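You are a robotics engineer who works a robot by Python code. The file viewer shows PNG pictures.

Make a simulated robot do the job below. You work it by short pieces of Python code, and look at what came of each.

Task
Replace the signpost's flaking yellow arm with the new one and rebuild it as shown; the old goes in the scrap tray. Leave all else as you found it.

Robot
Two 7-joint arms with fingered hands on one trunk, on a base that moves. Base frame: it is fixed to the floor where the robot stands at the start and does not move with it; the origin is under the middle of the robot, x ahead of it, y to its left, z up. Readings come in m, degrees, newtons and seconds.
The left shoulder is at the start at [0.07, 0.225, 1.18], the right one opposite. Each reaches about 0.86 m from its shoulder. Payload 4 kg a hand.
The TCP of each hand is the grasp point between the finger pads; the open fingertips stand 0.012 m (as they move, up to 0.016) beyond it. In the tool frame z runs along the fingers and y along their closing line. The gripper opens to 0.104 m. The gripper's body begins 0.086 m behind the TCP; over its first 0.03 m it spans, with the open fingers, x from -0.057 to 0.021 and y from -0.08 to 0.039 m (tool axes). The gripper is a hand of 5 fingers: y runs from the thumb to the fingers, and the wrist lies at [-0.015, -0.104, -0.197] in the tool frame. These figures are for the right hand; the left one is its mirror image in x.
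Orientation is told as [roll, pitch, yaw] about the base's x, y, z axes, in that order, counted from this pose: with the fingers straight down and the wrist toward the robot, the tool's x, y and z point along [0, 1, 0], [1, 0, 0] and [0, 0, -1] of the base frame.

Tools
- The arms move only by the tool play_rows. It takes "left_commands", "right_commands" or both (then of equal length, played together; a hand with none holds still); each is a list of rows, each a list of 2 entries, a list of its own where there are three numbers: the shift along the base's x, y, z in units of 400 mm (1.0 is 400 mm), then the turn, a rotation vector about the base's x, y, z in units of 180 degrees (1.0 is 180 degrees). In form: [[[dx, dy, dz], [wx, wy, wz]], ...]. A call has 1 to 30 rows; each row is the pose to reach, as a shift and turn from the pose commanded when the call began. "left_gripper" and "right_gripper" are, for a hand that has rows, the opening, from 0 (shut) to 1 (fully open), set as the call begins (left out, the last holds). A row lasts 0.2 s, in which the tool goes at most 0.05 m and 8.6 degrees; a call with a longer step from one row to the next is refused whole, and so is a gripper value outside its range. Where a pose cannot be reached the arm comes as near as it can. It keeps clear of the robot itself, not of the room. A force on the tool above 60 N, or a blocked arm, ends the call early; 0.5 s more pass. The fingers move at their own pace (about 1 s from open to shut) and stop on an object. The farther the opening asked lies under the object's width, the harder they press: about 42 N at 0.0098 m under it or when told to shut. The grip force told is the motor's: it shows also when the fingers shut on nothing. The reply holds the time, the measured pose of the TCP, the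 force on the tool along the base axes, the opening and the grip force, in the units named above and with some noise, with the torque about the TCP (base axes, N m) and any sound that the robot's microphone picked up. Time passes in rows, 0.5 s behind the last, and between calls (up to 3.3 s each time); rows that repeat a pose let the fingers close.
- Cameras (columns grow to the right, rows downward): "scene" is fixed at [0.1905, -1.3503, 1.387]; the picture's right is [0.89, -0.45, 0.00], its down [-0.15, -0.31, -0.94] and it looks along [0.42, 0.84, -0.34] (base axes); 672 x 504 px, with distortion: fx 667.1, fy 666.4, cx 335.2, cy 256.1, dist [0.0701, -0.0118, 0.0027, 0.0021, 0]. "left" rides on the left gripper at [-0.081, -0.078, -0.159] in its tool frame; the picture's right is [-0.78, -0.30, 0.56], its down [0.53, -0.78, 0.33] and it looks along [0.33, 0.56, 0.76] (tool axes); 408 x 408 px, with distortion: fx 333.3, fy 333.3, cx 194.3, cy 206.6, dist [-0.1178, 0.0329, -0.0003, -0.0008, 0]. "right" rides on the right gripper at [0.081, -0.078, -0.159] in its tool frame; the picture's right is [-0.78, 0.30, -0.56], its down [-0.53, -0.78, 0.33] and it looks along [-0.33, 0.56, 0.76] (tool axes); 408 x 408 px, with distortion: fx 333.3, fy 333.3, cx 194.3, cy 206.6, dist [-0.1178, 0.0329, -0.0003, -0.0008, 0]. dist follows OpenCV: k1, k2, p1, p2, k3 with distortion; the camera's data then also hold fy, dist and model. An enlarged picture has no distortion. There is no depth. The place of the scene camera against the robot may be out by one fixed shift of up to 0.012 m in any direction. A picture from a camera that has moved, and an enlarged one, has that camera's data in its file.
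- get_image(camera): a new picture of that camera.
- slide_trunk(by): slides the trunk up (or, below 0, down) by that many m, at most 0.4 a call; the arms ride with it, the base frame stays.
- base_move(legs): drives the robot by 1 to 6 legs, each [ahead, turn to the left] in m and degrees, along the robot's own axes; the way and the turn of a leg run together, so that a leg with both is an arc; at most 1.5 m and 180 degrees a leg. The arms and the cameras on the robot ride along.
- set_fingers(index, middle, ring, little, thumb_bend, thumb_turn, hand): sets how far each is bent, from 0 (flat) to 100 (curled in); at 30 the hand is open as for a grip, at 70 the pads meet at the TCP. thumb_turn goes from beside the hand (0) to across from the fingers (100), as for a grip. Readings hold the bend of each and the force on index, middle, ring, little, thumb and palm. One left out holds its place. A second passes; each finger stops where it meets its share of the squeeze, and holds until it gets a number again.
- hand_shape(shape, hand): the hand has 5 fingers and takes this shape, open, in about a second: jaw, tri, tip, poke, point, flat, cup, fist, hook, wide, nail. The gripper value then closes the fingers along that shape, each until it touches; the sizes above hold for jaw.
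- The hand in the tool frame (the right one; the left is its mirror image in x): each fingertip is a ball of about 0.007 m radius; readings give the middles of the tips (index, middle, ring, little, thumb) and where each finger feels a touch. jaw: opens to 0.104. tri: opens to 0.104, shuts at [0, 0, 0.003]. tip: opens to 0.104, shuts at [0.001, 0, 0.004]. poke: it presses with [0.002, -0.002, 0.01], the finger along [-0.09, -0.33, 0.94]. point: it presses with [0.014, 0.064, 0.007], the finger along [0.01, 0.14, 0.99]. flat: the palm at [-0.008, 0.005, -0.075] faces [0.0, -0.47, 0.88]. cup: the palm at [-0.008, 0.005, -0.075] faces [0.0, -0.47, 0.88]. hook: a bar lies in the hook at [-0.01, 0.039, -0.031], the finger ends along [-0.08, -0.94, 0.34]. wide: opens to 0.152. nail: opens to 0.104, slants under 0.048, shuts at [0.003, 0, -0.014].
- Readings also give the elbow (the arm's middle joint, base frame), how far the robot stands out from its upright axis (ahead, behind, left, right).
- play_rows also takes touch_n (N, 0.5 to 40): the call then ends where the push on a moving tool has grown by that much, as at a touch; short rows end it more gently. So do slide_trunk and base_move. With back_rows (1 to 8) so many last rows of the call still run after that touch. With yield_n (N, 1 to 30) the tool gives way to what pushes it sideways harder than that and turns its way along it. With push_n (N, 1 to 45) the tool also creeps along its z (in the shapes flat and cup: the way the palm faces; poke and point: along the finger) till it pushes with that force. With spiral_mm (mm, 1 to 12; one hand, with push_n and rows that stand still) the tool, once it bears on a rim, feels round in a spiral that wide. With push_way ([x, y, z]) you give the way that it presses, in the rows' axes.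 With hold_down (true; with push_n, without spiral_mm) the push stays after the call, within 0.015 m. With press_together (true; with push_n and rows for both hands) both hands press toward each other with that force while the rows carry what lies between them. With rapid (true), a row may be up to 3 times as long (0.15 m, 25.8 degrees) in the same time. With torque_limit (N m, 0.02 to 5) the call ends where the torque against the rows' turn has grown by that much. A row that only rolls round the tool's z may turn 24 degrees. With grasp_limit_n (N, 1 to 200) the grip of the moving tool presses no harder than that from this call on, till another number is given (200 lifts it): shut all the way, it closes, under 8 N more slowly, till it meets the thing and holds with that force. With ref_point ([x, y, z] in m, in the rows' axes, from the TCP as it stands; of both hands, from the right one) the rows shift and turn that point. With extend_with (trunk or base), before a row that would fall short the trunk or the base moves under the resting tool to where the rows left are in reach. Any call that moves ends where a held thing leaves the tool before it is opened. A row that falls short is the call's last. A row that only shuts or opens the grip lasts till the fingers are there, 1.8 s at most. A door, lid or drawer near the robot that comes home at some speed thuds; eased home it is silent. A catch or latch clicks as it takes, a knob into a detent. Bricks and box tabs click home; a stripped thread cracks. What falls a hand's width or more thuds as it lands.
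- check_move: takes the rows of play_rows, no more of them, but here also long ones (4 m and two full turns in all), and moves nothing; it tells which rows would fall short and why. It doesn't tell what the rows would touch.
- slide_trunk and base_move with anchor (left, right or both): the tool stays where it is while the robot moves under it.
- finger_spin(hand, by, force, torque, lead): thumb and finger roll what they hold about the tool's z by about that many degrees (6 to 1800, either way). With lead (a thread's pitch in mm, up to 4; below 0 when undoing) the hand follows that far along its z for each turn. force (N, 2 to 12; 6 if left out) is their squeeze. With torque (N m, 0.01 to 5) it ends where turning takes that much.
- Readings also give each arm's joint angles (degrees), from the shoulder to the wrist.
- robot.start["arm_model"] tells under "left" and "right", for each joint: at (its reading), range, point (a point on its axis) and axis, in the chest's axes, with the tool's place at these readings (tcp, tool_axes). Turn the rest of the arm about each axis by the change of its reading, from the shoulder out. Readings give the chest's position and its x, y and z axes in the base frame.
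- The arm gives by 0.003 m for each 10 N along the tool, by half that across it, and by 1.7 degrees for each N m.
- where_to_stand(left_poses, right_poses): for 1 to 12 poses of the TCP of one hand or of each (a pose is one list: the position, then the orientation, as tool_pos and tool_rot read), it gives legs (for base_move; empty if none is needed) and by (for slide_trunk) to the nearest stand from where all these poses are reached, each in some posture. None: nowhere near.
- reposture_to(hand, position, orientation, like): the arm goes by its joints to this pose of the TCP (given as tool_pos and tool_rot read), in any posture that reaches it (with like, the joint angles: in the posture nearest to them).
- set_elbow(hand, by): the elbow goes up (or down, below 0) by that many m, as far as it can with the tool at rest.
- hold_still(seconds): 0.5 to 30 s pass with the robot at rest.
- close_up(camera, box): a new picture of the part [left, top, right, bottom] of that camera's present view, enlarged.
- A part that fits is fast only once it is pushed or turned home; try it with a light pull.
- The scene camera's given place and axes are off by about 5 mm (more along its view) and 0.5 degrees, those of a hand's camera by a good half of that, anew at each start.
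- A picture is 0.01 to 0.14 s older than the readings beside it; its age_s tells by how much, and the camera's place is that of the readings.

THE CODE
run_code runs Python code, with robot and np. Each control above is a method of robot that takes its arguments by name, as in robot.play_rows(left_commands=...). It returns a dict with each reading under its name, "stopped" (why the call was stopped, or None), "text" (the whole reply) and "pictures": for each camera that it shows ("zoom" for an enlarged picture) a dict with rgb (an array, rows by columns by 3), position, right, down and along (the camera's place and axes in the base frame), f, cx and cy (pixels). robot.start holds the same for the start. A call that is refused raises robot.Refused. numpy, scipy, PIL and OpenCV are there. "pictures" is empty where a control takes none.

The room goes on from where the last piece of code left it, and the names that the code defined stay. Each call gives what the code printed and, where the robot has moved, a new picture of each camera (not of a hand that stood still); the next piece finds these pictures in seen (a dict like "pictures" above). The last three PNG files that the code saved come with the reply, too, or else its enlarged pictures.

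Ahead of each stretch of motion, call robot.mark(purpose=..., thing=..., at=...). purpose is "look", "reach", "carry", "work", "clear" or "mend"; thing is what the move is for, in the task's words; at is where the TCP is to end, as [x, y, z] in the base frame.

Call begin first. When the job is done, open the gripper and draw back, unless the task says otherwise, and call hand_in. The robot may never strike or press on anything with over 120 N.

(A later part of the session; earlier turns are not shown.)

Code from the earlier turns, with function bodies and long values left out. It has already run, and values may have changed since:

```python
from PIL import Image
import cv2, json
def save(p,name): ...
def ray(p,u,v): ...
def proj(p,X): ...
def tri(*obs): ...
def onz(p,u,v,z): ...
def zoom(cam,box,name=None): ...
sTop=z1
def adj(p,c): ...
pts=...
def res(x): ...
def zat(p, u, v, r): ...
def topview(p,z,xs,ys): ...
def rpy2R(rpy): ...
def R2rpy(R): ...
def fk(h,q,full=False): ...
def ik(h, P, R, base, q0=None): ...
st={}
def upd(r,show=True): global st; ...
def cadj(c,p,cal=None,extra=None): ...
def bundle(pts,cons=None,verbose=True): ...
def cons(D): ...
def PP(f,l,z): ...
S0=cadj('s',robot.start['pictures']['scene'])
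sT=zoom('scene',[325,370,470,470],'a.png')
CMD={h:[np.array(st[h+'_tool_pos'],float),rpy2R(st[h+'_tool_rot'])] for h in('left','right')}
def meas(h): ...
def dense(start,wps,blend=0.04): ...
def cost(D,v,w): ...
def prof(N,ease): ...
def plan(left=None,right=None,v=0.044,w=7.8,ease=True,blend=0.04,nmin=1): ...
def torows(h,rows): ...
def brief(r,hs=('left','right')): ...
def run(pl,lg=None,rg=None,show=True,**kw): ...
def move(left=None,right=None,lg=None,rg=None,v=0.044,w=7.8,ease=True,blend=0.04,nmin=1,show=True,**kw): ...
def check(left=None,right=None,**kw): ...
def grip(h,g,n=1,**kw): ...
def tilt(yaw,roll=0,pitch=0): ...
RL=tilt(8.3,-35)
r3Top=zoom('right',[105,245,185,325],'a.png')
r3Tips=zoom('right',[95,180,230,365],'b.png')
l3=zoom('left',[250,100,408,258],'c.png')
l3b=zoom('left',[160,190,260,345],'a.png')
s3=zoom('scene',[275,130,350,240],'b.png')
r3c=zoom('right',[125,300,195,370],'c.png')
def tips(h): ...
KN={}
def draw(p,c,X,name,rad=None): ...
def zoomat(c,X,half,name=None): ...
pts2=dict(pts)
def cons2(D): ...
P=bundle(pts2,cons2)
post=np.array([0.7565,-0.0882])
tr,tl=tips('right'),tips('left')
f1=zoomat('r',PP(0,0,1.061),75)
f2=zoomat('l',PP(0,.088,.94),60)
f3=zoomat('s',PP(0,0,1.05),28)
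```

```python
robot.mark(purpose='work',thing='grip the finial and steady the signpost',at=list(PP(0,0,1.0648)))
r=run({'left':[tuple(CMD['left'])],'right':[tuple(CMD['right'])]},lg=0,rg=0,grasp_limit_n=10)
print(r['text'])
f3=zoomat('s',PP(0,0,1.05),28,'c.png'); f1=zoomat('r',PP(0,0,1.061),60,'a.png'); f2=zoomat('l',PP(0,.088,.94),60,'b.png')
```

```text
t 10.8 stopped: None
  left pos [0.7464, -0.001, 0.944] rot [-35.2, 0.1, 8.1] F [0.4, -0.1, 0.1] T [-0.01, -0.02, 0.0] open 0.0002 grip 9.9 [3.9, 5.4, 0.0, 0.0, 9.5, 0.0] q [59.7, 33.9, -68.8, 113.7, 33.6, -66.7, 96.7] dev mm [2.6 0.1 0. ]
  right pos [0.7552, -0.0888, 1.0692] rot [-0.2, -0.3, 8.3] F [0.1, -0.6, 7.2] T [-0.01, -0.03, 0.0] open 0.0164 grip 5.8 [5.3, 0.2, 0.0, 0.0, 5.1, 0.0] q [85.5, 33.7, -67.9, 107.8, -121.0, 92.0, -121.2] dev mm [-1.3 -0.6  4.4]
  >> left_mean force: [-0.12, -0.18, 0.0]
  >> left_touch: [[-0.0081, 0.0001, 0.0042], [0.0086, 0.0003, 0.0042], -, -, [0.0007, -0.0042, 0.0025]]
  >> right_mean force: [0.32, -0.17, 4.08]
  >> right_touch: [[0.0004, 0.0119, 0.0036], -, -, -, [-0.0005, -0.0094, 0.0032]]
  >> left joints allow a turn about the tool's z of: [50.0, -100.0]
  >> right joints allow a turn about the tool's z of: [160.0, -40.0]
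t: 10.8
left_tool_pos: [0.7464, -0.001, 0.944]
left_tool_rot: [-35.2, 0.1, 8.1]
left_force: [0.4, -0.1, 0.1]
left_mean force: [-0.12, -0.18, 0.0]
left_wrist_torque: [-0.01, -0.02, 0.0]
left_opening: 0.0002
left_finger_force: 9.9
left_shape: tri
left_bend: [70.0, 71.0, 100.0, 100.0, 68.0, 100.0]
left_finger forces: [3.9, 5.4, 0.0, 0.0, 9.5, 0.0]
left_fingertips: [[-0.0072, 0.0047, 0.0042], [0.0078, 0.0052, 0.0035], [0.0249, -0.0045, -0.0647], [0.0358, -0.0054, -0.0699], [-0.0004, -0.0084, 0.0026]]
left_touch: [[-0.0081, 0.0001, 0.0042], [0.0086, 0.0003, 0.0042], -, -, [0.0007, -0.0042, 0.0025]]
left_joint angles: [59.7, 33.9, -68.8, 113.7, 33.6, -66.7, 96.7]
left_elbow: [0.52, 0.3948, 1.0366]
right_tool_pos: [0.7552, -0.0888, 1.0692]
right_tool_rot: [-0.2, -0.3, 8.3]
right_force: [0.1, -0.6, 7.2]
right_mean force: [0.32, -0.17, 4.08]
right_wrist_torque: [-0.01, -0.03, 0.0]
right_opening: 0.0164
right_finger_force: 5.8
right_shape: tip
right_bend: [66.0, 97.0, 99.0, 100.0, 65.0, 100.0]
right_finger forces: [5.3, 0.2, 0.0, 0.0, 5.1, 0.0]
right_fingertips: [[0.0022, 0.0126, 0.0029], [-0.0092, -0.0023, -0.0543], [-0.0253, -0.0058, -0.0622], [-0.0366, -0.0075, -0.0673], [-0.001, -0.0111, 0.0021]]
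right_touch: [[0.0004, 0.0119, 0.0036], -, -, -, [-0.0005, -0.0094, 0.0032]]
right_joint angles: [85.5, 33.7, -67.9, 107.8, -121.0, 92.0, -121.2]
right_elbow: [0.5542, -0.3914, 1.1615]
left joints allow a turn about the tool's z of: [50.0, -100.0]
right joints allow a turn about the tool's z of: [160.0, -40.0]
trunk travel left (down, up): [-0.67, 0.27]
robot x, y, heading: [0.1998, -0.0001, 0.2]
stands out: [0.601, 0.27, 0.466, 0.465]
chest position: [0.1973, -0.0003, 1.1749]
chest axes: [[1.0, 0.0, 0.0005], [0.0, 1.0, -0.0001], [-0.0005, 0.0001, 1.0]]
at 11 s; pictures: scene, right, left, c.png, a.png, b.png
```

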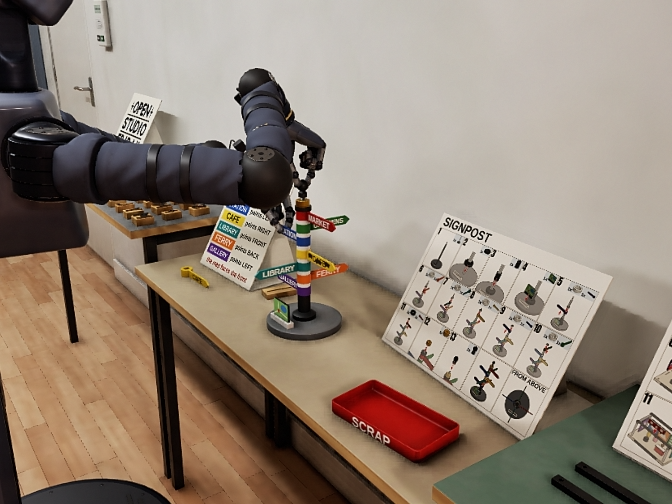

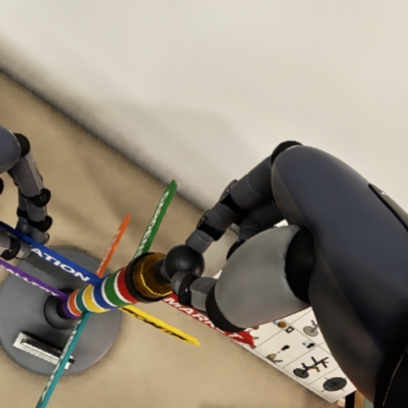

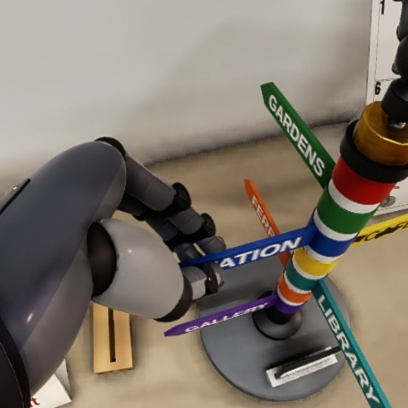

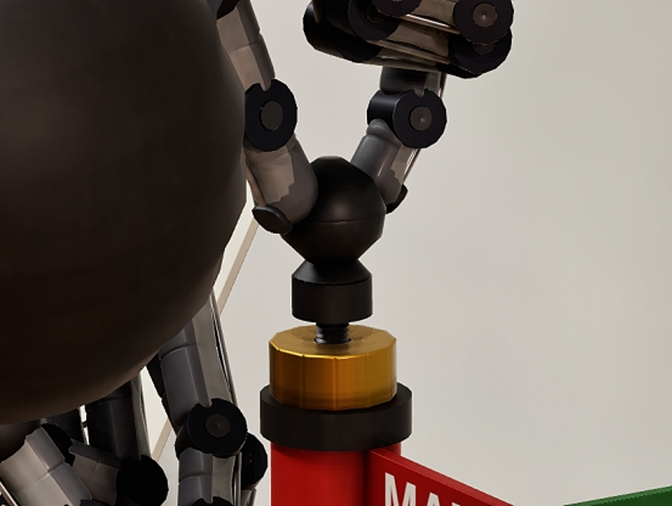

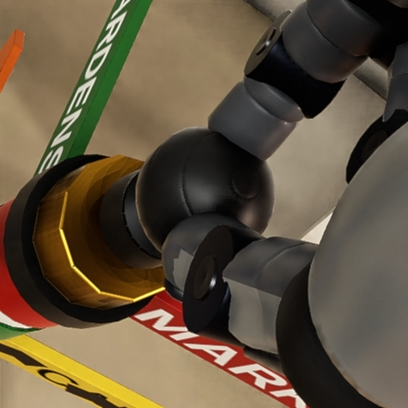

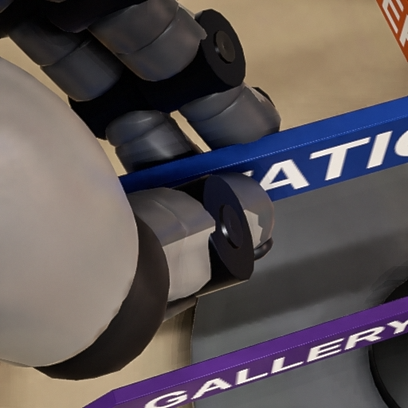

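```python
tr=tips('right'); print(tr)
f3=zoomat('s',PP(0,0,1.055),18); draw(f3,'s',np.r_[tr[[0,4]]],'a.png',.007)
f1=zoomat('r',PP(0,0,1.061),45); draw(f1,'r',np.r_[tr[[0,4]]],'b.png',.007)
S=cadj('s',sTop)
for n,u,v,r_ in[('fin top',318,68,0),('ball c',318,109,0),('fin base top',319,171,.0095),('fin bottom',319,201,.0095),('nut top',319,227,.015),('nut bot',320,270,.015),('collar top',320,279,.018),('collar bot',320,306,.018),('red bot',321,369,.015),('green top',321,399,.015),('green bot',322,462,.015),('blue top',323,491,.015)]:
    print(n,zat(S,u,v,r_))
```

```text
[[ 0.7674 -0.0848  1.0664]
 [ 0.7539 -0.0981  1.1235]
 [ 0.7528 -0.1145  1.1315]
 [ 0.7527 -0.1259  1.1366]
 [ 0.7444 -0.0914  1.067 ]]
fin top 1.0737
ball c 1.0615
fin base top 1.0453
fin bottom 1.0363
nut top 1.03
nut bot 1.017
collar top 1.0151
collar bot 1.007
red bot 0.9869
green top 0.9777
green bot 0.9582
blue top 0.9492
at 11 s; pictures: a.png, b.png
```

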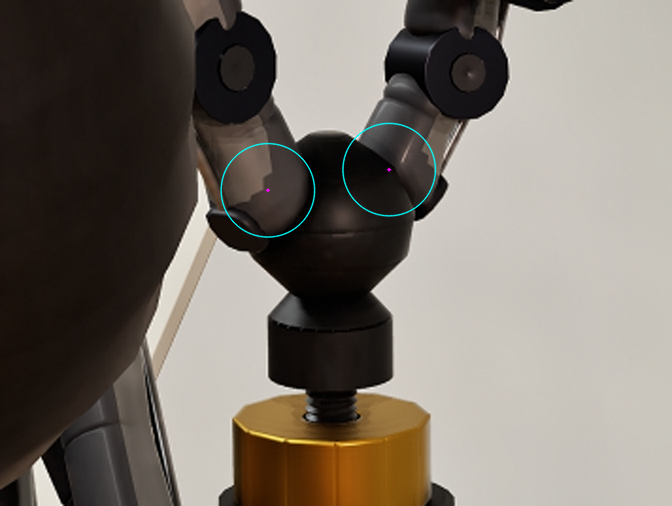

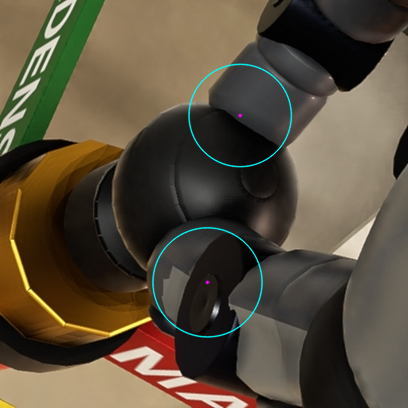

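```python
robot.mark(purpose='mend',thing='finial: grip it lower, by its foot',at=list(PP(0,0,1.045)))
CMD['right'][0]=CMD['right'][0]+np.array([-0.0015,-0.0003,0.001])
pl=plan(right=[(PP(0,0,1.045),None)],v=0.012); pl['right']=[tuple(CMD['right'])]+pl['right']
r=run(pl,rg=0.36)
tr=tips('right'); print(tr[[0,4]])
f3=zoomat('s',PP(0,0,1.045),20); draw(f3,'s',np.r_[tr[[0,4]]],'a.png',.007)
f1=zoomat('r',PP(0,0,1.041),55); draw(f1,'r',np.r_[tr[[0,4]],[PP(0,0,1.0615)]],'b.png',.007)
```

```text
t 13.5 stopped: None
  right pos [0.7567, -0.0885, 1.0456] rot [-0.2, -0.3, 8.3] F [0.5, -0.7, 1.8] T [0.04, 0.0, 0.01] open 0.039 grip 0.1 [0.1, 2.3, 0.0, 0.0, 0.1, 0.1] q [83.2, 34.3, -69.5, 108.6, -123.5, 89.8, -120.3] dev mm [ 0.2 -0.3  0.6]
  >> left_touch: [[-0.0083, 0.0007, 0.0031], [0.008, -0.0004, 0.0041], -, -, [-0.0003, -0.0042, 0.003]]
  >> right_touch: [-, [-0.0057, 0.0005, -0.0256], -, -, -]
  >> right joints allow a turn about the tool's z of: [310.0, -40.0]
[[ 0.7819 -0.085   1.0413]
 [ 0.7298 -0.0914  1.042 ]]
at 13 s; pictures: scene, right, a.png, b.png
```

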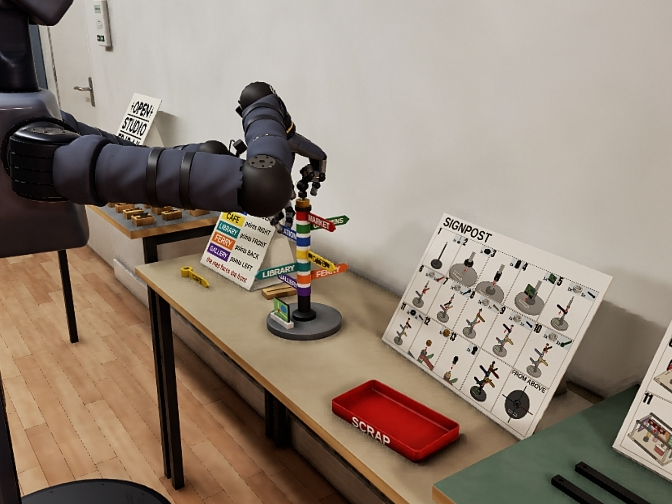

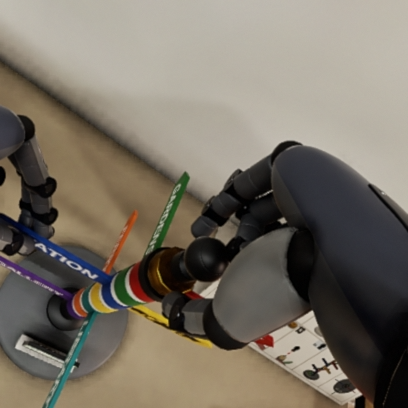

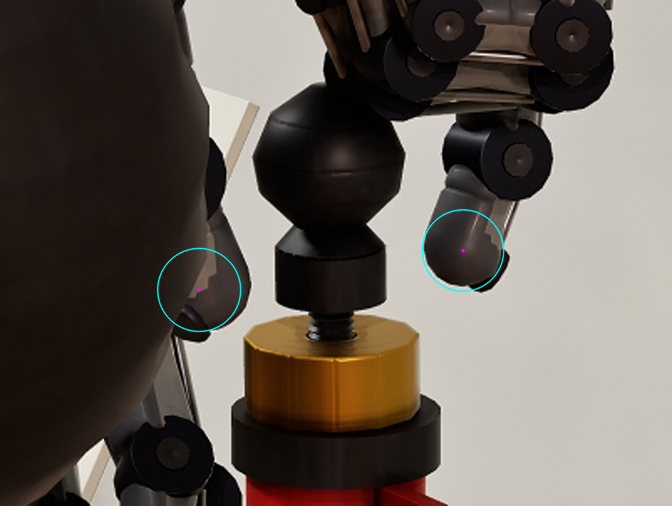

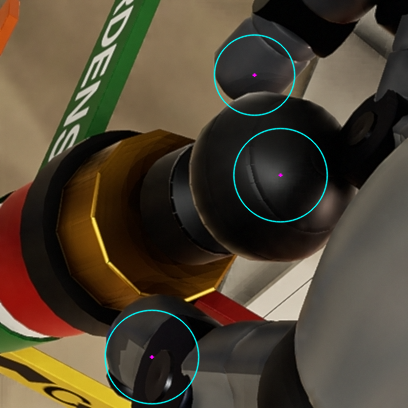

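```python
robot.mark(purpose='work',thing='grip the finial',at=list(PP(0,0,1.045)))
r=grip('right',0,grasp_limit_n=10); print(r['right_fingertips'])
tr=tips('right'); print(tr[[0,4]])
f3=zoomat('s',PP(0,0,1.045),20); draw(f3,'s',np.r_[tr[[0,4]]],'a.png',.007)
f1=zoomat('r',PP(0,0,1.041),55); draw(f1,'r',np.r_[tr[[0,4]]],'b.png',.007)
```

```text
t 15.4 stopped: None
  right pos [0.7582, -0.0873, 1.0435] rot [-0.2, -0.3, 8.3] F [2.4, 1.6, 1.4] T [0.01, -0.03, 0.03] open 0.0136 grip 9.4 [9.5, 0.1, 0.0, 0.0, 7.4, 0.1] q [83.1, 34.3, -69.5, 108.6, -123.5, 89.8, -120.3] dev mm [ 1.7  0.9 -1.5]
  >> left_mean force: [-0.11, 0.07, 0.08]
  >> left_touch: [[-0.0091, 0.0002, 0.0041], [0.0083, -0.0005, 0.0034], -, -, [-0.0008, -0.0042, 0.0026]]
  >> right_mean force: [0.94, -0.12, 2.16]
  >> right_touch: [[0.0004, 0.0082, 0.0036], -, -, -, [0.0001, -0.0119, 0.0024]]
  >> right joints allow a turn about the tool's z of: [310.0, -40.0]
[[0.0019, 0.0117, 0.0033], [-0.0082, -0.0032, -0.0532], [-0.0249, -0.0069, -0.0598], [-0.036, -0.008, -0.0654], [-0.0001, -0.0172, 0.0024]]
[[ 0.7695 -0.0837  1.0403]
 [ 0.7412 -0.0899  1.041 ]]
at 15 s; pictures: scene, right, a.png, b.png
```

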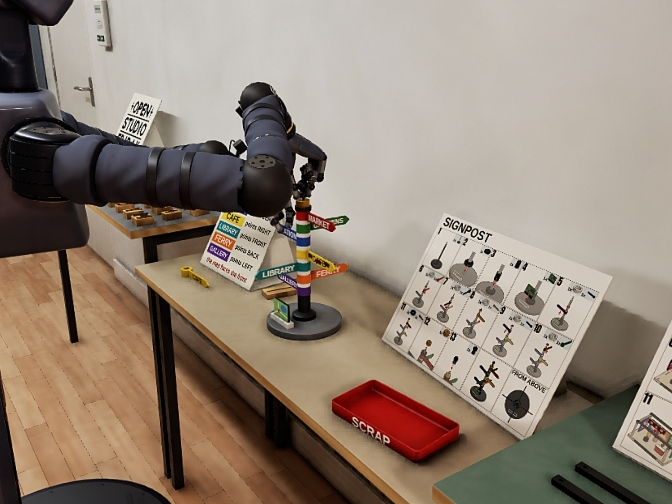

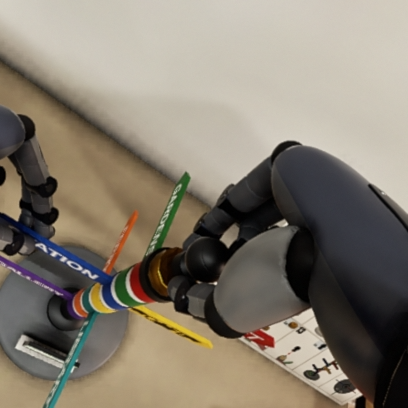

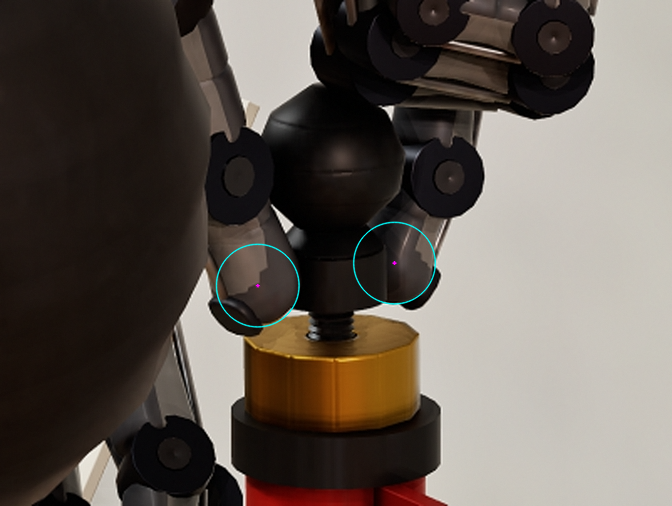

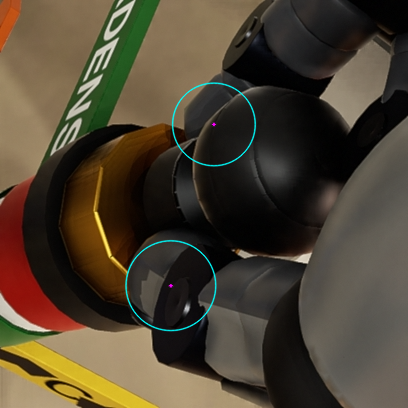

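```python
robot.mark(purpose='work',thing='pull the finial off',at=list(PP(0,0,1.06)))
r=move(right=[(PP(0,0,1.060),None)],v=0.0015,ease=False,touch_n=7)
print(r['right_fingertips'],r['left_force'])
f3=zoomat('s',PP(0,0,1.045),22,'a.png'); f1=zoomat('r',PP(0,0,1.045),55,'b.png')
```

```text
t 17.1 stopped: stopped in row 6 (right hand): the force on the tool changed by as much as was asked; the commanded pose now lies on the row's line, as far along as the tool got
  right pos [0.7574, -0.0883, 1.0477] rot [-0.2, -0.3, 8.3] F [1.8, -0.1, -1.2] T [0.01, -0.04, -0.02] open 0.0122 grip 8.7 [3.7, 0.0, 0.0, 0.1, 3.6, 0.0] q [83.5, 34.2, -69.4, 108.6, -123.2, 90.0, -120.3] dev mm [0. 0. 0.]
  >> left_touch: [[-0.0089, -0.0004, 0.0037], [0.0085, -0.0004, 0.0038], -, -, [-0.0018, -0.0039, 0.003]]
  >> right_touch: [[0.0006, 0.0062, 0.0041], -, -, -, [0.0005, -0.01, 0.0012]]
  >> right joints allow a turn about the tool's z of: [310.0, -40.0]
  >> heard: pop
  >> stopped in row 6 (right hand): the force on the tool changed by as much as was asked; the commanded pose now lies on the row's line, as far along as the tool got
[[0.001, 0.0105, 0.0038], [-0.0076, -0.0022, -0.0575], [-0.0244, -0.0042, -0.0652], [-0.037, -0.0056, -0.0713], [-0.0001, -0.0141, 0.0023]] [0.5, 0.3, -0.8]
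at 17 s; pictures: scene, right, a.png, b.png
```

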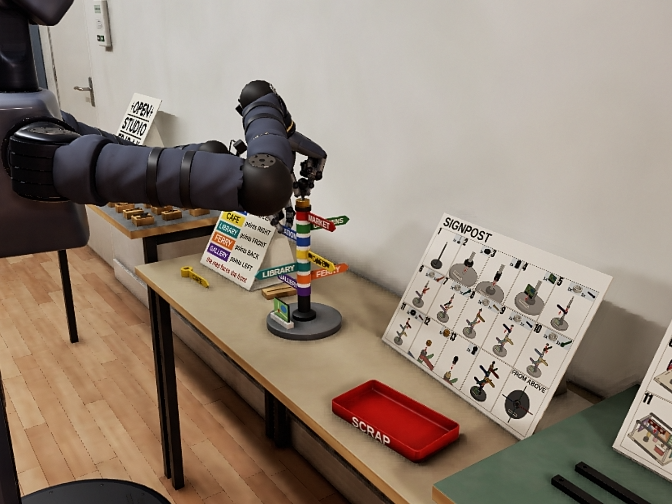

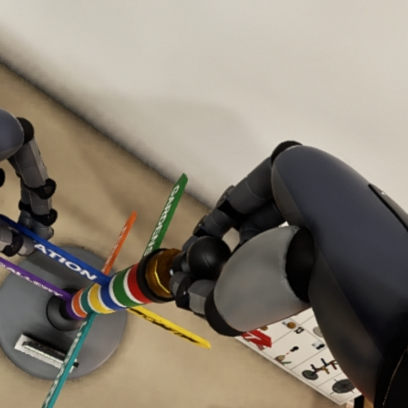

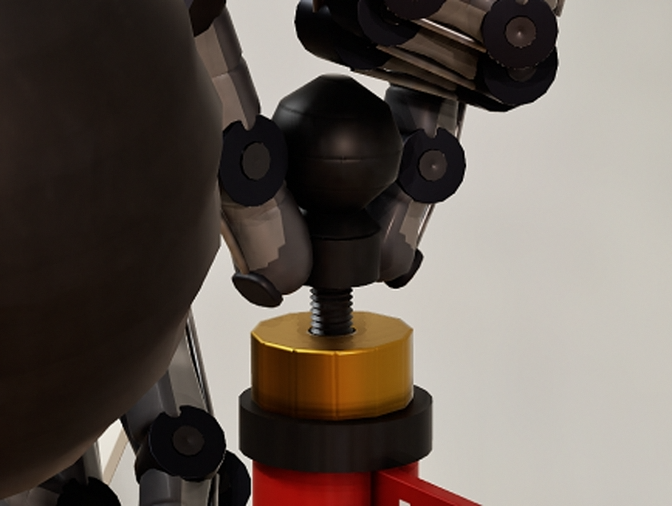

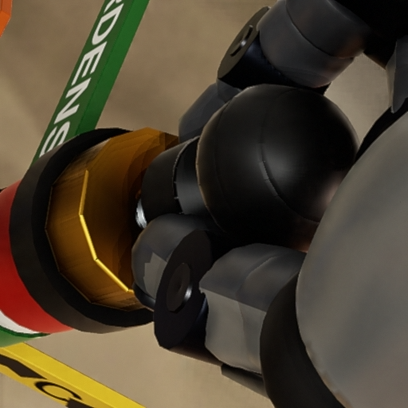

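```python
CMD['right'][0]=np.r_[post,1.0485]
robot.mark(purpose='carry',thing='finial',at=list(PP(0,0,1.085)))
r=move(right=[(PP(0,0,1.085),None)],v=0.008)
print(r['right_fingertips'])
f3=zoomat('s',PP(0,0,1.06),28,'a.png'); f1=zoomat('r',PP(0,0,1.06),65,'b.png')
```

```text
t 18.8 stopped: None
  right pos [0.7557, -0.0887, 1.0845] rot [-0.2, -0.2, 8.3] F [-0.1, 1.5, -0.6] T [-0.05, 0.01, -0.02] open 0.0111 grip 4.6 [4.6, 0.1, 0.0, 0.0, 4.5, 0.0] q [87.3, 33.2, -67.5, 106.8, -119.5, 92.8, -121.6] dev mm [-0.8 -0.5 -0.5]
  >> left_touch: [[-0.0081, -0.0002, 0.0046], [0.0101, -0.0003, 0.0042], -, -, [-0.0002, -0.0043, 0.0032]]
  >> right_touch: [[0.0001, 0.0056, 0.0036], -, -, -, [-0.0003, -0.0125, 0.0028]]
  >> right joints allow a turn about the tool's z of: [140.0, -40.0]
[[0.001, 0.0105, 0.0038], [-0.0088, -0.0032, -0.0559], [-0.0255, -0.005, -0.0629], [-0.0377, -0.0063, -0.0688], [-0.0004, -0.0174, 0.0029]]
at 19 s; pictures: scene, right, a.png, b.png
```

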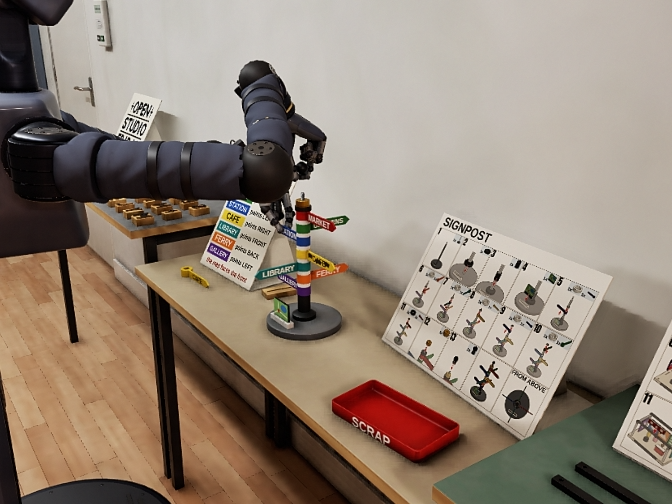

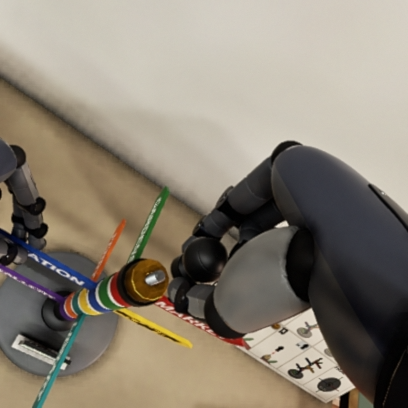

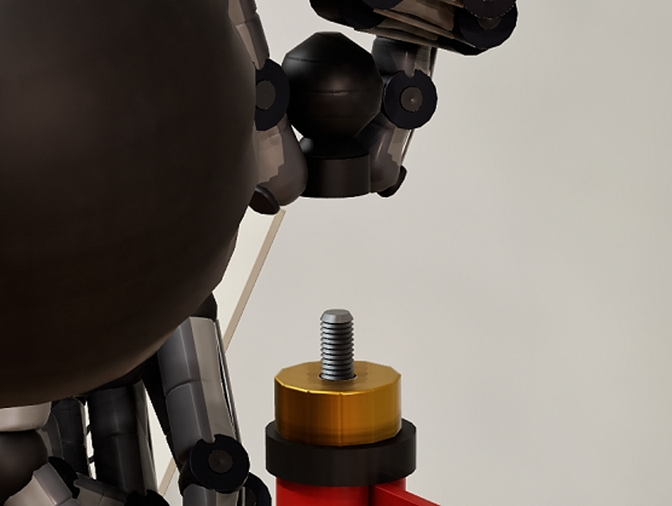

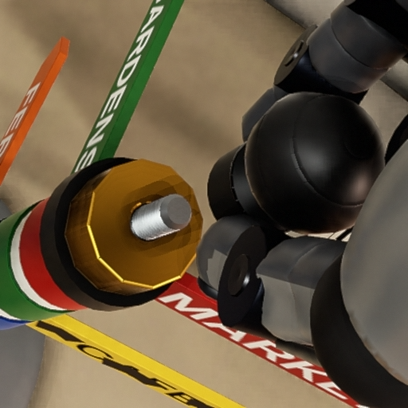

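```python
print('stud top',tri((cadj('s',f3),337,313),(cadj('r',f1),177,210)))
stud_obs=[('s',f3,337,313),('r',f1,177,210)]
ST=cadj('s',sT)
for u,v in[(30,163),(222,66),(626,272),(424,398)]: print('tray rim',onz(ST,u,v,0.772))
print('tray bottom',onz(ST,424,453,0.744),onz(ST,33,222,0.744))
FIN=np.array([0.68,-0.26]); NUT=np.array([0.70,-0.325])
check(right=[([0.70,-0.23,1.09],None),(np.r_[FIN,1.02],None),(np.r_[FIN,0.755],None)])
check(right=[([0.70,-0.23,1.09],None),(np.r_[NUT,1.0],None),(np.r_[NUT,0.755],None)])
```

```text
stud top (array([ 0.7565, -0.0884,  1.0455]), [0.0008, 0.0008])
tray rim [ 0.6424 -0.4472  0.772 ]
tray rim [ 0.7412 -0.4183  0.772 ]
tray rim [ 0.7957 -0.605   0.772 ]
tray rim [ 0.6928 -0.6335  0.772 ]
tray bottom [ 0.6987 -0.6266  0.744 ] [ 0.6453 -0.4439  0.744 ]
rows 14 every row is in reach
right fingertips at the last pose, as now bent (base frame): [[0.69, -0.258, 0.75], [0.678, -0.269, 0.81], [0.679, -0.286, 0.817], [0.68, -0.298, 0.823], [0.662, -0.263, 0.751]]
rows 15 every row is in reach
right fingertips at the last pose, as now bent (base frame): [[0.71, -0.323, 0.75], [0.698, -0.334, 0.81], [0.699, -0.351, 0.817], [0.7, -0.363, 0.823], [0.682, -0.328, 0.751]]
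at 19 s; pictures: scene
```

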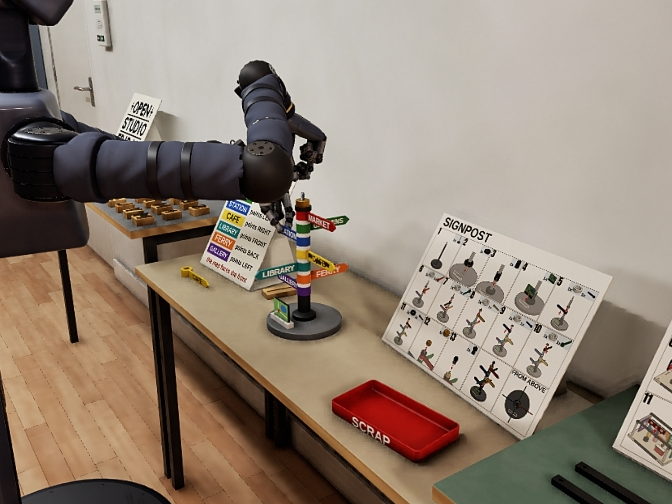

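```python
robot.mark(purpose='carry',thing='finial, to the table',at=[0.68,-0.26,0.756])
r=move(right=[([0.69,-0.25,1.085],None),(np.r_[FIN,0.98],None),(np.r_[FIN,0.772],None)],blend=0.07)
f3=zoomat('s',np.r_[FIN,0.77],30,'a.png')
r=move(right=[(np.r_[FIN,0.748],None)],v=0.003,ease=False,touch_n=2.5)
f3=zoomat('s',np.r_[FIN,0.765],26,'b.png'); f1=zoomat('r',np.r_[FIN,0.76],65,'c.png')
```

```text
t 22.0 stopped: None
  right pos [0.6784, -0.2589, 0.7691] rot [0.2, 0.1, 8.2] F [-1.2, -0.5, 0.9] T [-0.01, -0.03, 0.0] open 0.0111 grip 4.9 [5.2, 0.0, 0.1, 0.0, 5.1, 0.2] q [44.2, 64.0, -75.5, 114.8, -152.2, 50.4, -119.9] dev mm [-1.6  1.1 -2.9]
  >> left_touch: [[-0.0086, 0.0003, 0.0037], [0.0099, 0.0003, 0.0043], -, -, [-0.0006, -0.0039, 0.0028]]
  >> right_touch: [[0.0008, 0.0068, 0.0036], -, -, -, [0.0004, -0.0131, 0.0035]]
  >> right joints allow a turn about the tool's z of: [360.0, -30.0]
t 24.2 stopped: stopped in row 8 (right hand): the force on the tool changed by as much as was asked; the commanded pose now lies on the row's line, as far along as the tool got
  right pos [0.6807, -0.2594, 0.752] rot [0.1, 0.1, 8.2] F [-0.1, 0.7, 0.6] T [0.04, 0.0, 0.0] open 0.011 grip 5.4 [5.6, 0.0, 0.0, 0.0, 5.0, 0.0] q [44.2, 63.0, -77.9, 112.6, -154.5, 48.5, -118.2] dev mm [0. 0. 0.]
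  >> left_touch: [[-0.0069, 0.0002, 0.0037], [0.0094, 0.0001, 0.0041], -, -, [0.0004, -0.0039, 0.0028]]
  >> right_touch: [[0.0012, 0.0056, 0.0037], -, -, -, [0.0011, -0.0132, 0.0033]]
  >> right joints allow a turn about the tool's z of: [330.0, -30.0]
  >> stopped in row 8 (right hand): the force on the tool changed by as much as was asked; the commanded pose now lies on the row's line, as far along as the tool got
at 24 s; pictures: scene, right, a.png, b.png, c.png
```

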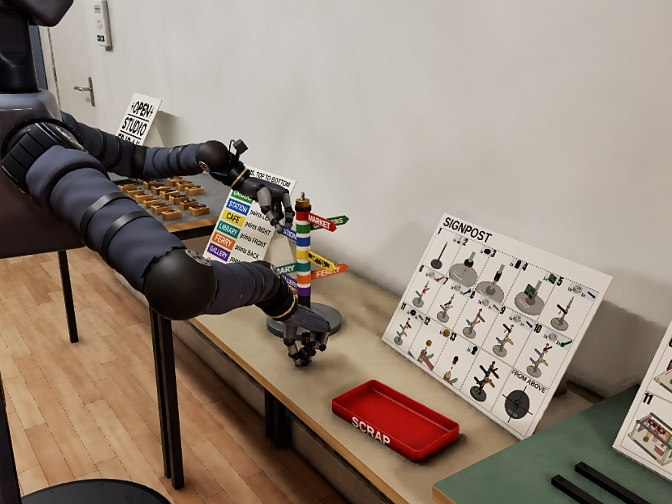

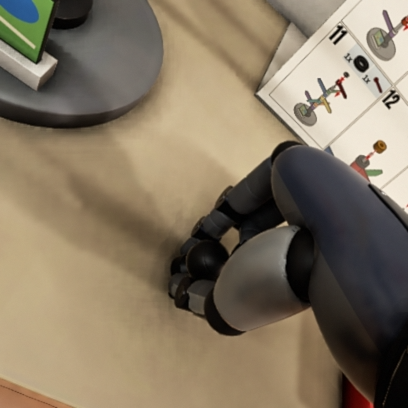

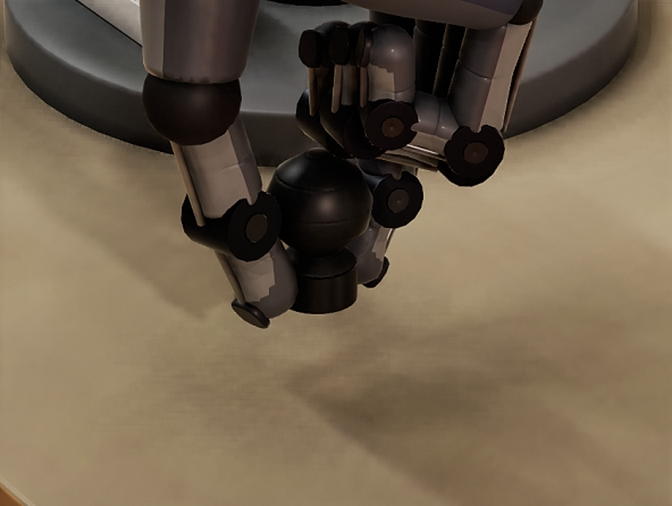

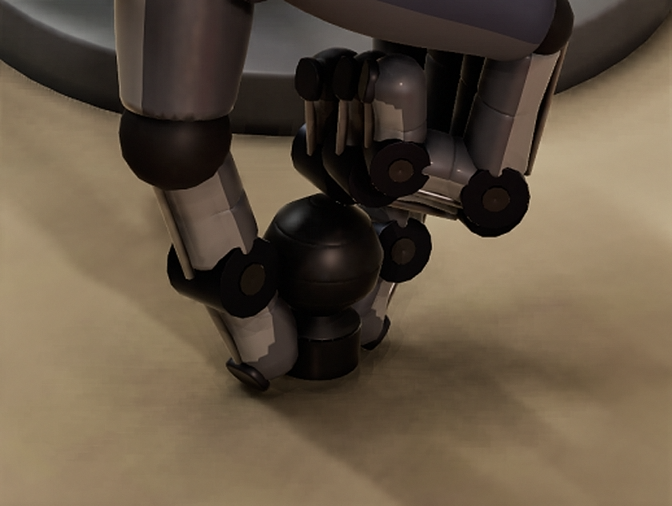

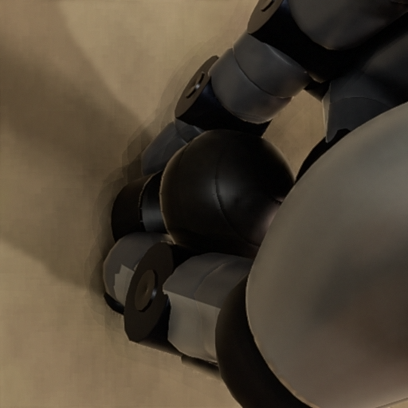

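```python
CMD['right'][0]=np.r_[FIN+[-0.0003,0.0007],0.752]
robot.mark(purpose='clear',thing='finial',at=[0.68,-0.26,0.81])
pl=plan(right=[(np.r_[FIN+[-0.002,0],0.81],None)],v=0.02); pl['right']=[tuple(CMD['right'])]*2+pl['right']
r=run(pl,rg=0.36)
fS=zoomat('s',np.r_[FIN,0.765],26,'b.png'); fR=zoomat('r',np.r_[FIN,0.76],45,'c.png')
```

```text
t 26.9 stopped: None
  right pos [0.6792, -0.2608, 0.81] rot [0.1, 0.1, 8.2] F [0.5, -0.4, -0.4] T [-0.01, 0.0, 0.0] open 0.0376 grip 0.1 [0.0, 0.0, 0.1, 0.0, 0.0, 0.0] q [49.3, 67.0, -75.5, 119.5, -146.6, 54.0, -121.5] dev mm [ 1.2 -0.8  0. ]
  >> left_touch: [[-0.0079, -0.0003, 0.0039], [0.0088, 0.0, 0.0033], -, -, [0.0003, -0.0042, 0.0032]]
  >> right joints allow a turn about the tool's z of: [320.0, -30.0]
at 27 s; pictures: scene, right, b.png, c.png
```

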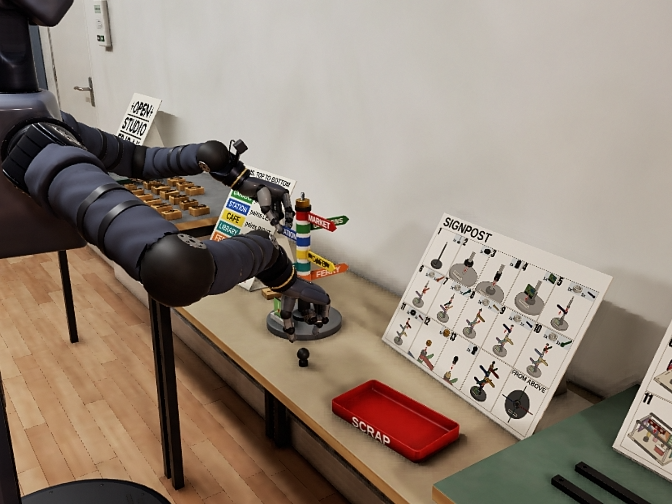

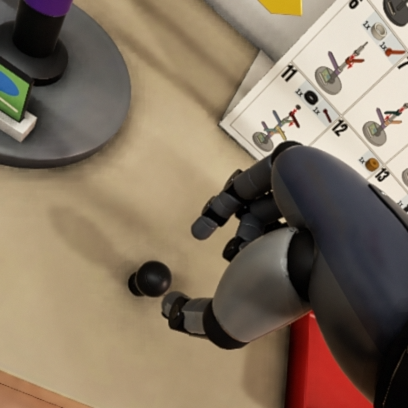

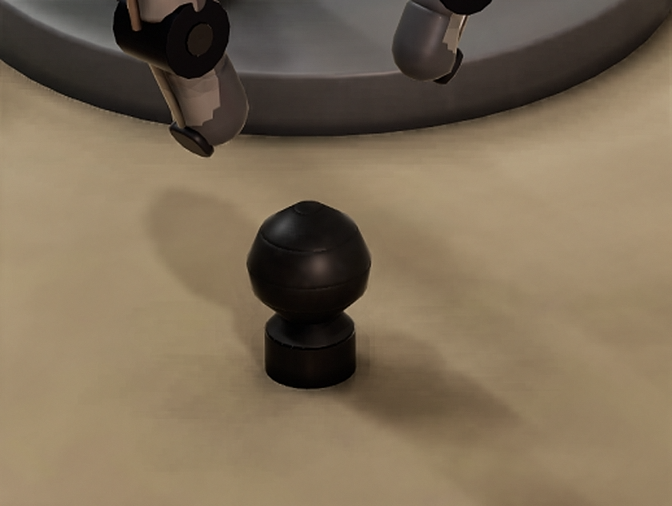

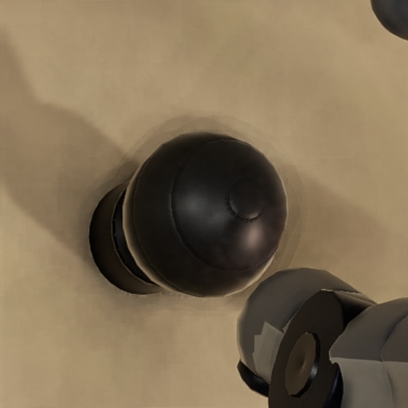

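```python
print('finial top',tri((cadj('s',fS),307,207),(cadj('r',fR),245,199)))
finobs=[('s',fS,307,207),('r',fR,245,199)]
robot.mark(purpose='reach',thing='brass nut on the signpost',at=list(PP(0,0,1.028)))
r=move(right=[(np.r_[FIN,1.0],None),([0.70,-0.22,1.085],None),(PP(0,0,1.085),None),(PP(0,0,1.0282),None)],rg=0.46,blend=0.05)
tr=tips('right')
f3=zoomat('s',PP(0,0,1.03),22); draw(f3,'s',np.r_[tr[[0,4]],[PP(0,0,1.0455)]],'a.png',.007)
f1=zoomat('r',PP(0,0,1.025),65); draw(f1,'r',np.r_[tr[[0,4]],[PP(0,0,1.0455)]],'b.png',.007)
```

```text
finial top (array([ 0.675 , -0.2595,  0.7773]), [0.0011, 0.0011])
t 30.0 stopped: None
  right pos [0.7576, -0.0878, 1.0283] rot [0.1, 0.1, 8.2] F [0.2, -0.3, 0.5] T [-0.03, -0.01, -0.02] open 0.0468 grip 0.1 [0.0, 0.0, 0.0, 0.0, 0.0, 0.1] q [81.8, 34.6, -70.3, 108.8, -124.5, 88.7, -119.9] dev mm [1.1 0.4 0.1]
  >> left_touch: [[-0.0074, -0.0002, 0.0036], [0.0095, -0.0004, 0.0037], -, -, [-0.0002, -0.005, 0.0028]]
  >> right joints allow a turn about the tool's z of: [310.0, -40.0]
at 30 s; pictures: scene, right, a.png, b.png
```

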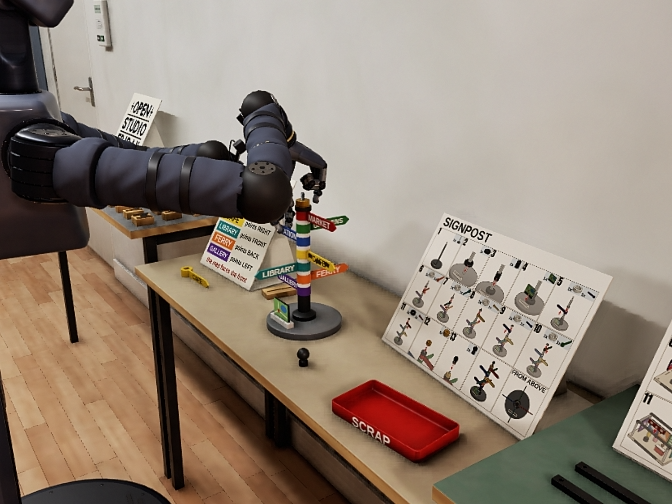

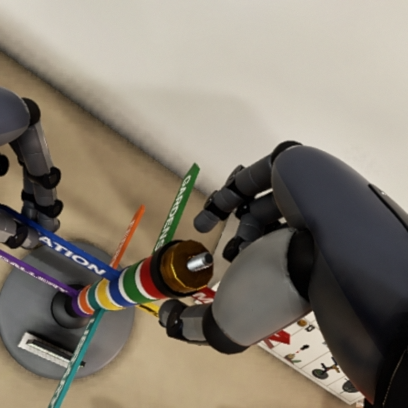

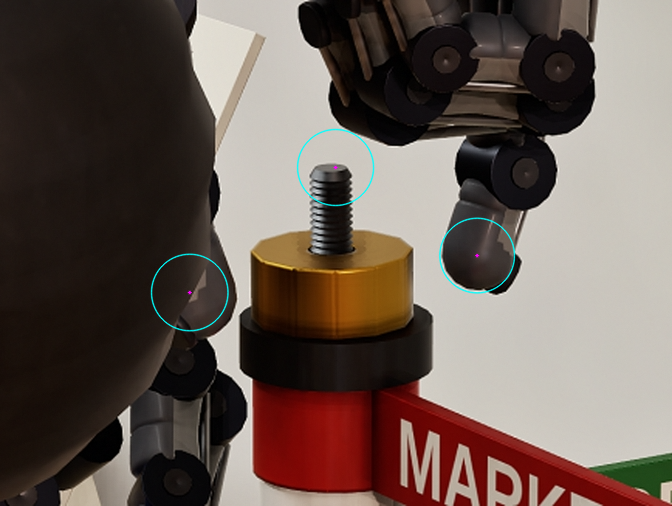

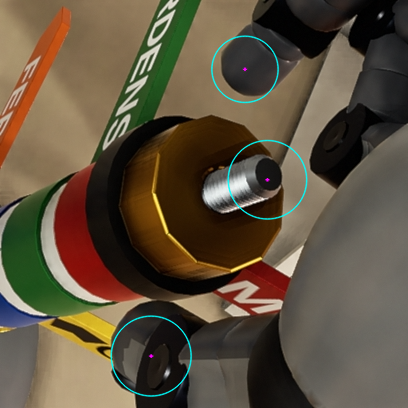

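```python
n0=f3
robot.mark(purpose='work',thing='unscrew the brass nut',at=list(PP(0,0,1.03)))
r=upd(robot.finger_spin(hand='right',by=-360,force=8,lead=-1.25),False); brief(r); print(r['right_fingertips'])
box0=[int(round(x)) for x in (lambda u,v:(u-29.3,v-22,u+29.3,v+22))(*proj(S0 if False else cadj('s',robot.start['pictures']['scene']),PP(0,0,1.03))[0])]
f3=zoom('scene',box0,'a.png'); f1=zoomat('r',PP(0,0,1.025),65,'b.png')
```

```text
Traceback (most recent call last):
  File "code32", line 4, in <module>
    r=upd(robot.finger_spin(hand='right',by=-360,force=8,lead=-1.25),False); brief(r); print(r['right_fingertips'])
          ~~~~~~~~~~~~~~~~~^^^^^^^^^^^^^^^^^^^^^^^^^^^^^^^^^^^^^^^^^
Refused: the controller broke the call off; the robot may have moved
at 75 s; pictures: scene, right
```

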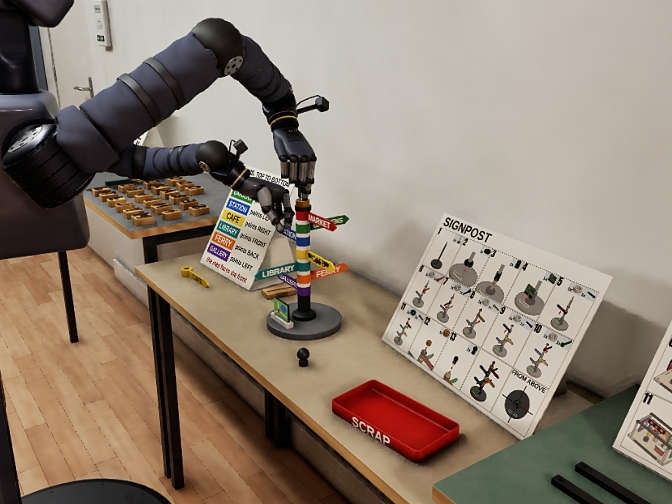

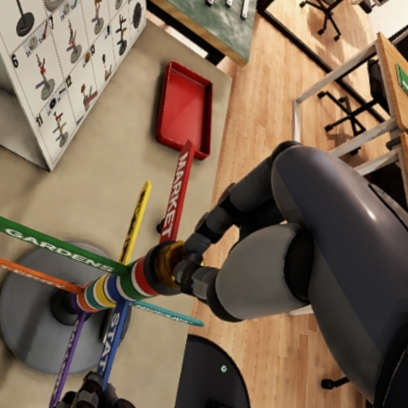

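```python
r=upd(robot.hold_still(seconds=0.5))
f3=zoomat('s',PP(0,0,1.03),22,'a.png'); f1=zoomat('r',PP(0,0,1.025),65,'b.png'); f2=zoom('left',[300,60,408,200],'c.png')
```

```text
t: 75.7
left_tool_pos: [0.7465, -0.0008, 0.9439]
left_tool_rot: [-35.2, 0.1, 8.3]
left_force: [0.8, -1.4, -0.4]
left_mean force: [0.17, -0.14, 0.36]
left_wrist_torque: [-0.06, -0.01, 0.02]
left_opening: 0.0001
left_finger_force: 10.6
left_shape: tri
left_bend: [70.0, 71.0, 100.0, 100.0, 70.0, 100.0]
left_finger forces: [6.8, 3.4, 0.1, 0.0, 9.9, 0.0]
left_fingertips: [[-0.0073, 0.0042, 0.0056], [0.0087, 0.002, 0.0037], [0.0256, -0.0036, -0.065], [0.0369, -0.0051, -0.071], [-0.0007, -0.0063, 0.0032]]
left_touch: [[-0.0078, 0.0002, 0.005], [0.0066, 0.0005, 0.0063], -, -, [-0.0012, -0.0039, 0.003]]
left_joint angles: [59.9, 33.9, -68.6, 113.9, 33.9, -67.0, 96.7]
left_elbow: [0.5183, 0.3946, 1.0367]
right_tool_pos: [0.7566, -0.0837, 1.0414]
right_tool_rot: [-0.2, 0.1, -91.0]
right_force: [0.1, -1.4, 0.5]
right_mean force: [0.03, -1.36, -0.24]
right_wrist_torque: [-0.04, -0.01, 0.01]
right_opening: 0.0072
right_finger_force: 4.1
right_shape: tip
right_bend: [66.0, 98.0, 100.0, 100.0, 72.0, 100.0]
right_finger forces: [3.9, 0.1, 0.1, 0.0, 2.4, 0.1]
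right_fingertips: [[0.0013, 0.0124, 0.0044], [-0.0083, -0.0032, -0.0552], [-0.0252, -0.0052, -0.0617], [-0.0361, -0.0073, -0.0677], [0.0005, -0.0075, 0.0017]]
right_touch: [[-0.0008, 0.0072, 0.0044], -, -, -, [-0.0011, 0.0, 0.0016]]
right_joint angles: [123.5, -1.8, -131.7, 72.7, -63.0, 98.0, -35.1]
right_elbow: [0.5506, -0.2007, 1.3404]
trunk travel left (down, up): [-0.668, 0.272]
robot x, y, heading: [0.1998, -0.0001, 0.2]
stands out: [0.598, 0.27, 0.466, 0.308]
chest position: [0.1983, -0.0003, 1.1722]
chest axes: [[1.0, 0.0, -0.0004], [0.0, 1.0, 0.0002], [0.0004, -0.0002, 1.0]]
at 76 s; pictures: scene, a.png, b.png, c.png
```

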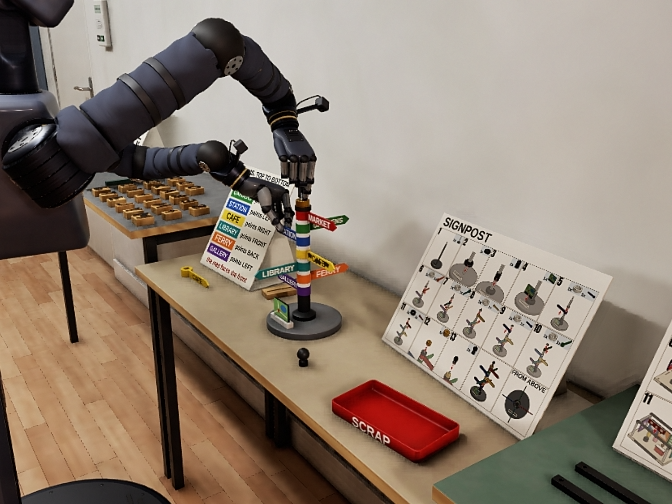

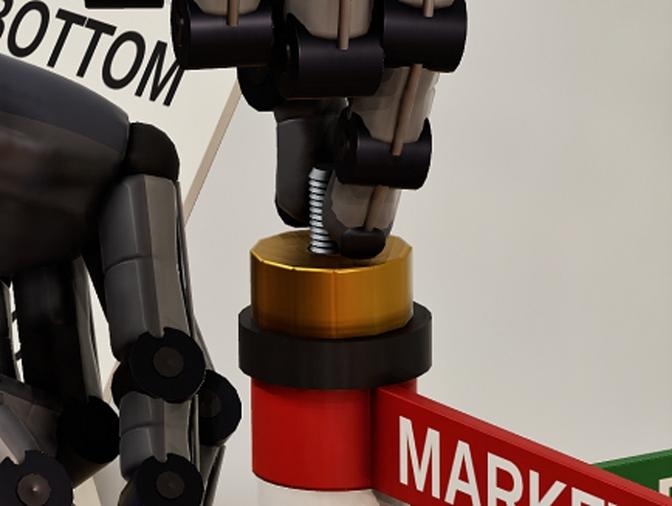

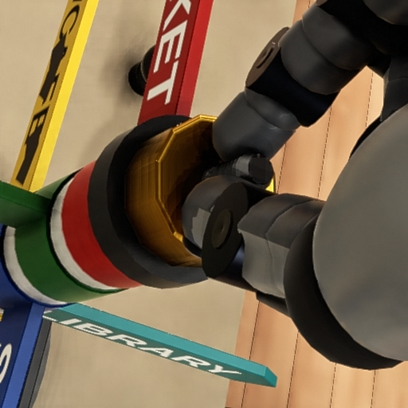

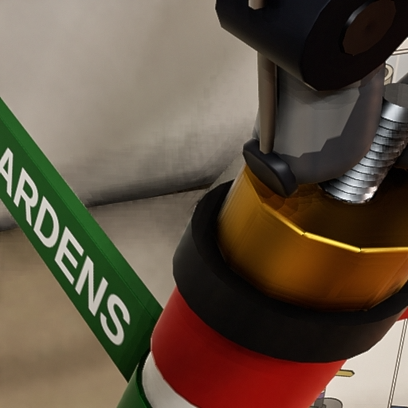

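```python
print(n0['cx'],n0['cy'],f3['cx'],f3['cy'],n0['f'],f3['f'])
A=n0['rgb'][215:400,225:445]; B=f3['rgb'][215:400,225:445]
Image.fromarray(cv2.resize(np.hstack([A,B]),None,fx=3,fy=3,interpolation=cv2.INTER_CUBIC)).save('a.png')
def edge(im,x0,x1,y0,y1):
    g=im[y0:y1,x0:x1,0].astype(float).mean(1); d=np.abs(np.diff(g)); i=np.argmax(d); w=d[max(0,i-2):i+3]; return y0+max(0,i-2)+(w*np.arange(len(w))).sum()/w.sum()
for im in(n0['rgb'],f3['rgb']): print(edge(im,310,350,325,355),edge(im,310,350,375,405))
```

```text
705.8 897.7 705.8 897.7 7661.7 7661.7
337.73343685300205 390.8715596330275
336.9903100775194 388.9285456513894
at 76 s; pictures: a.png
```

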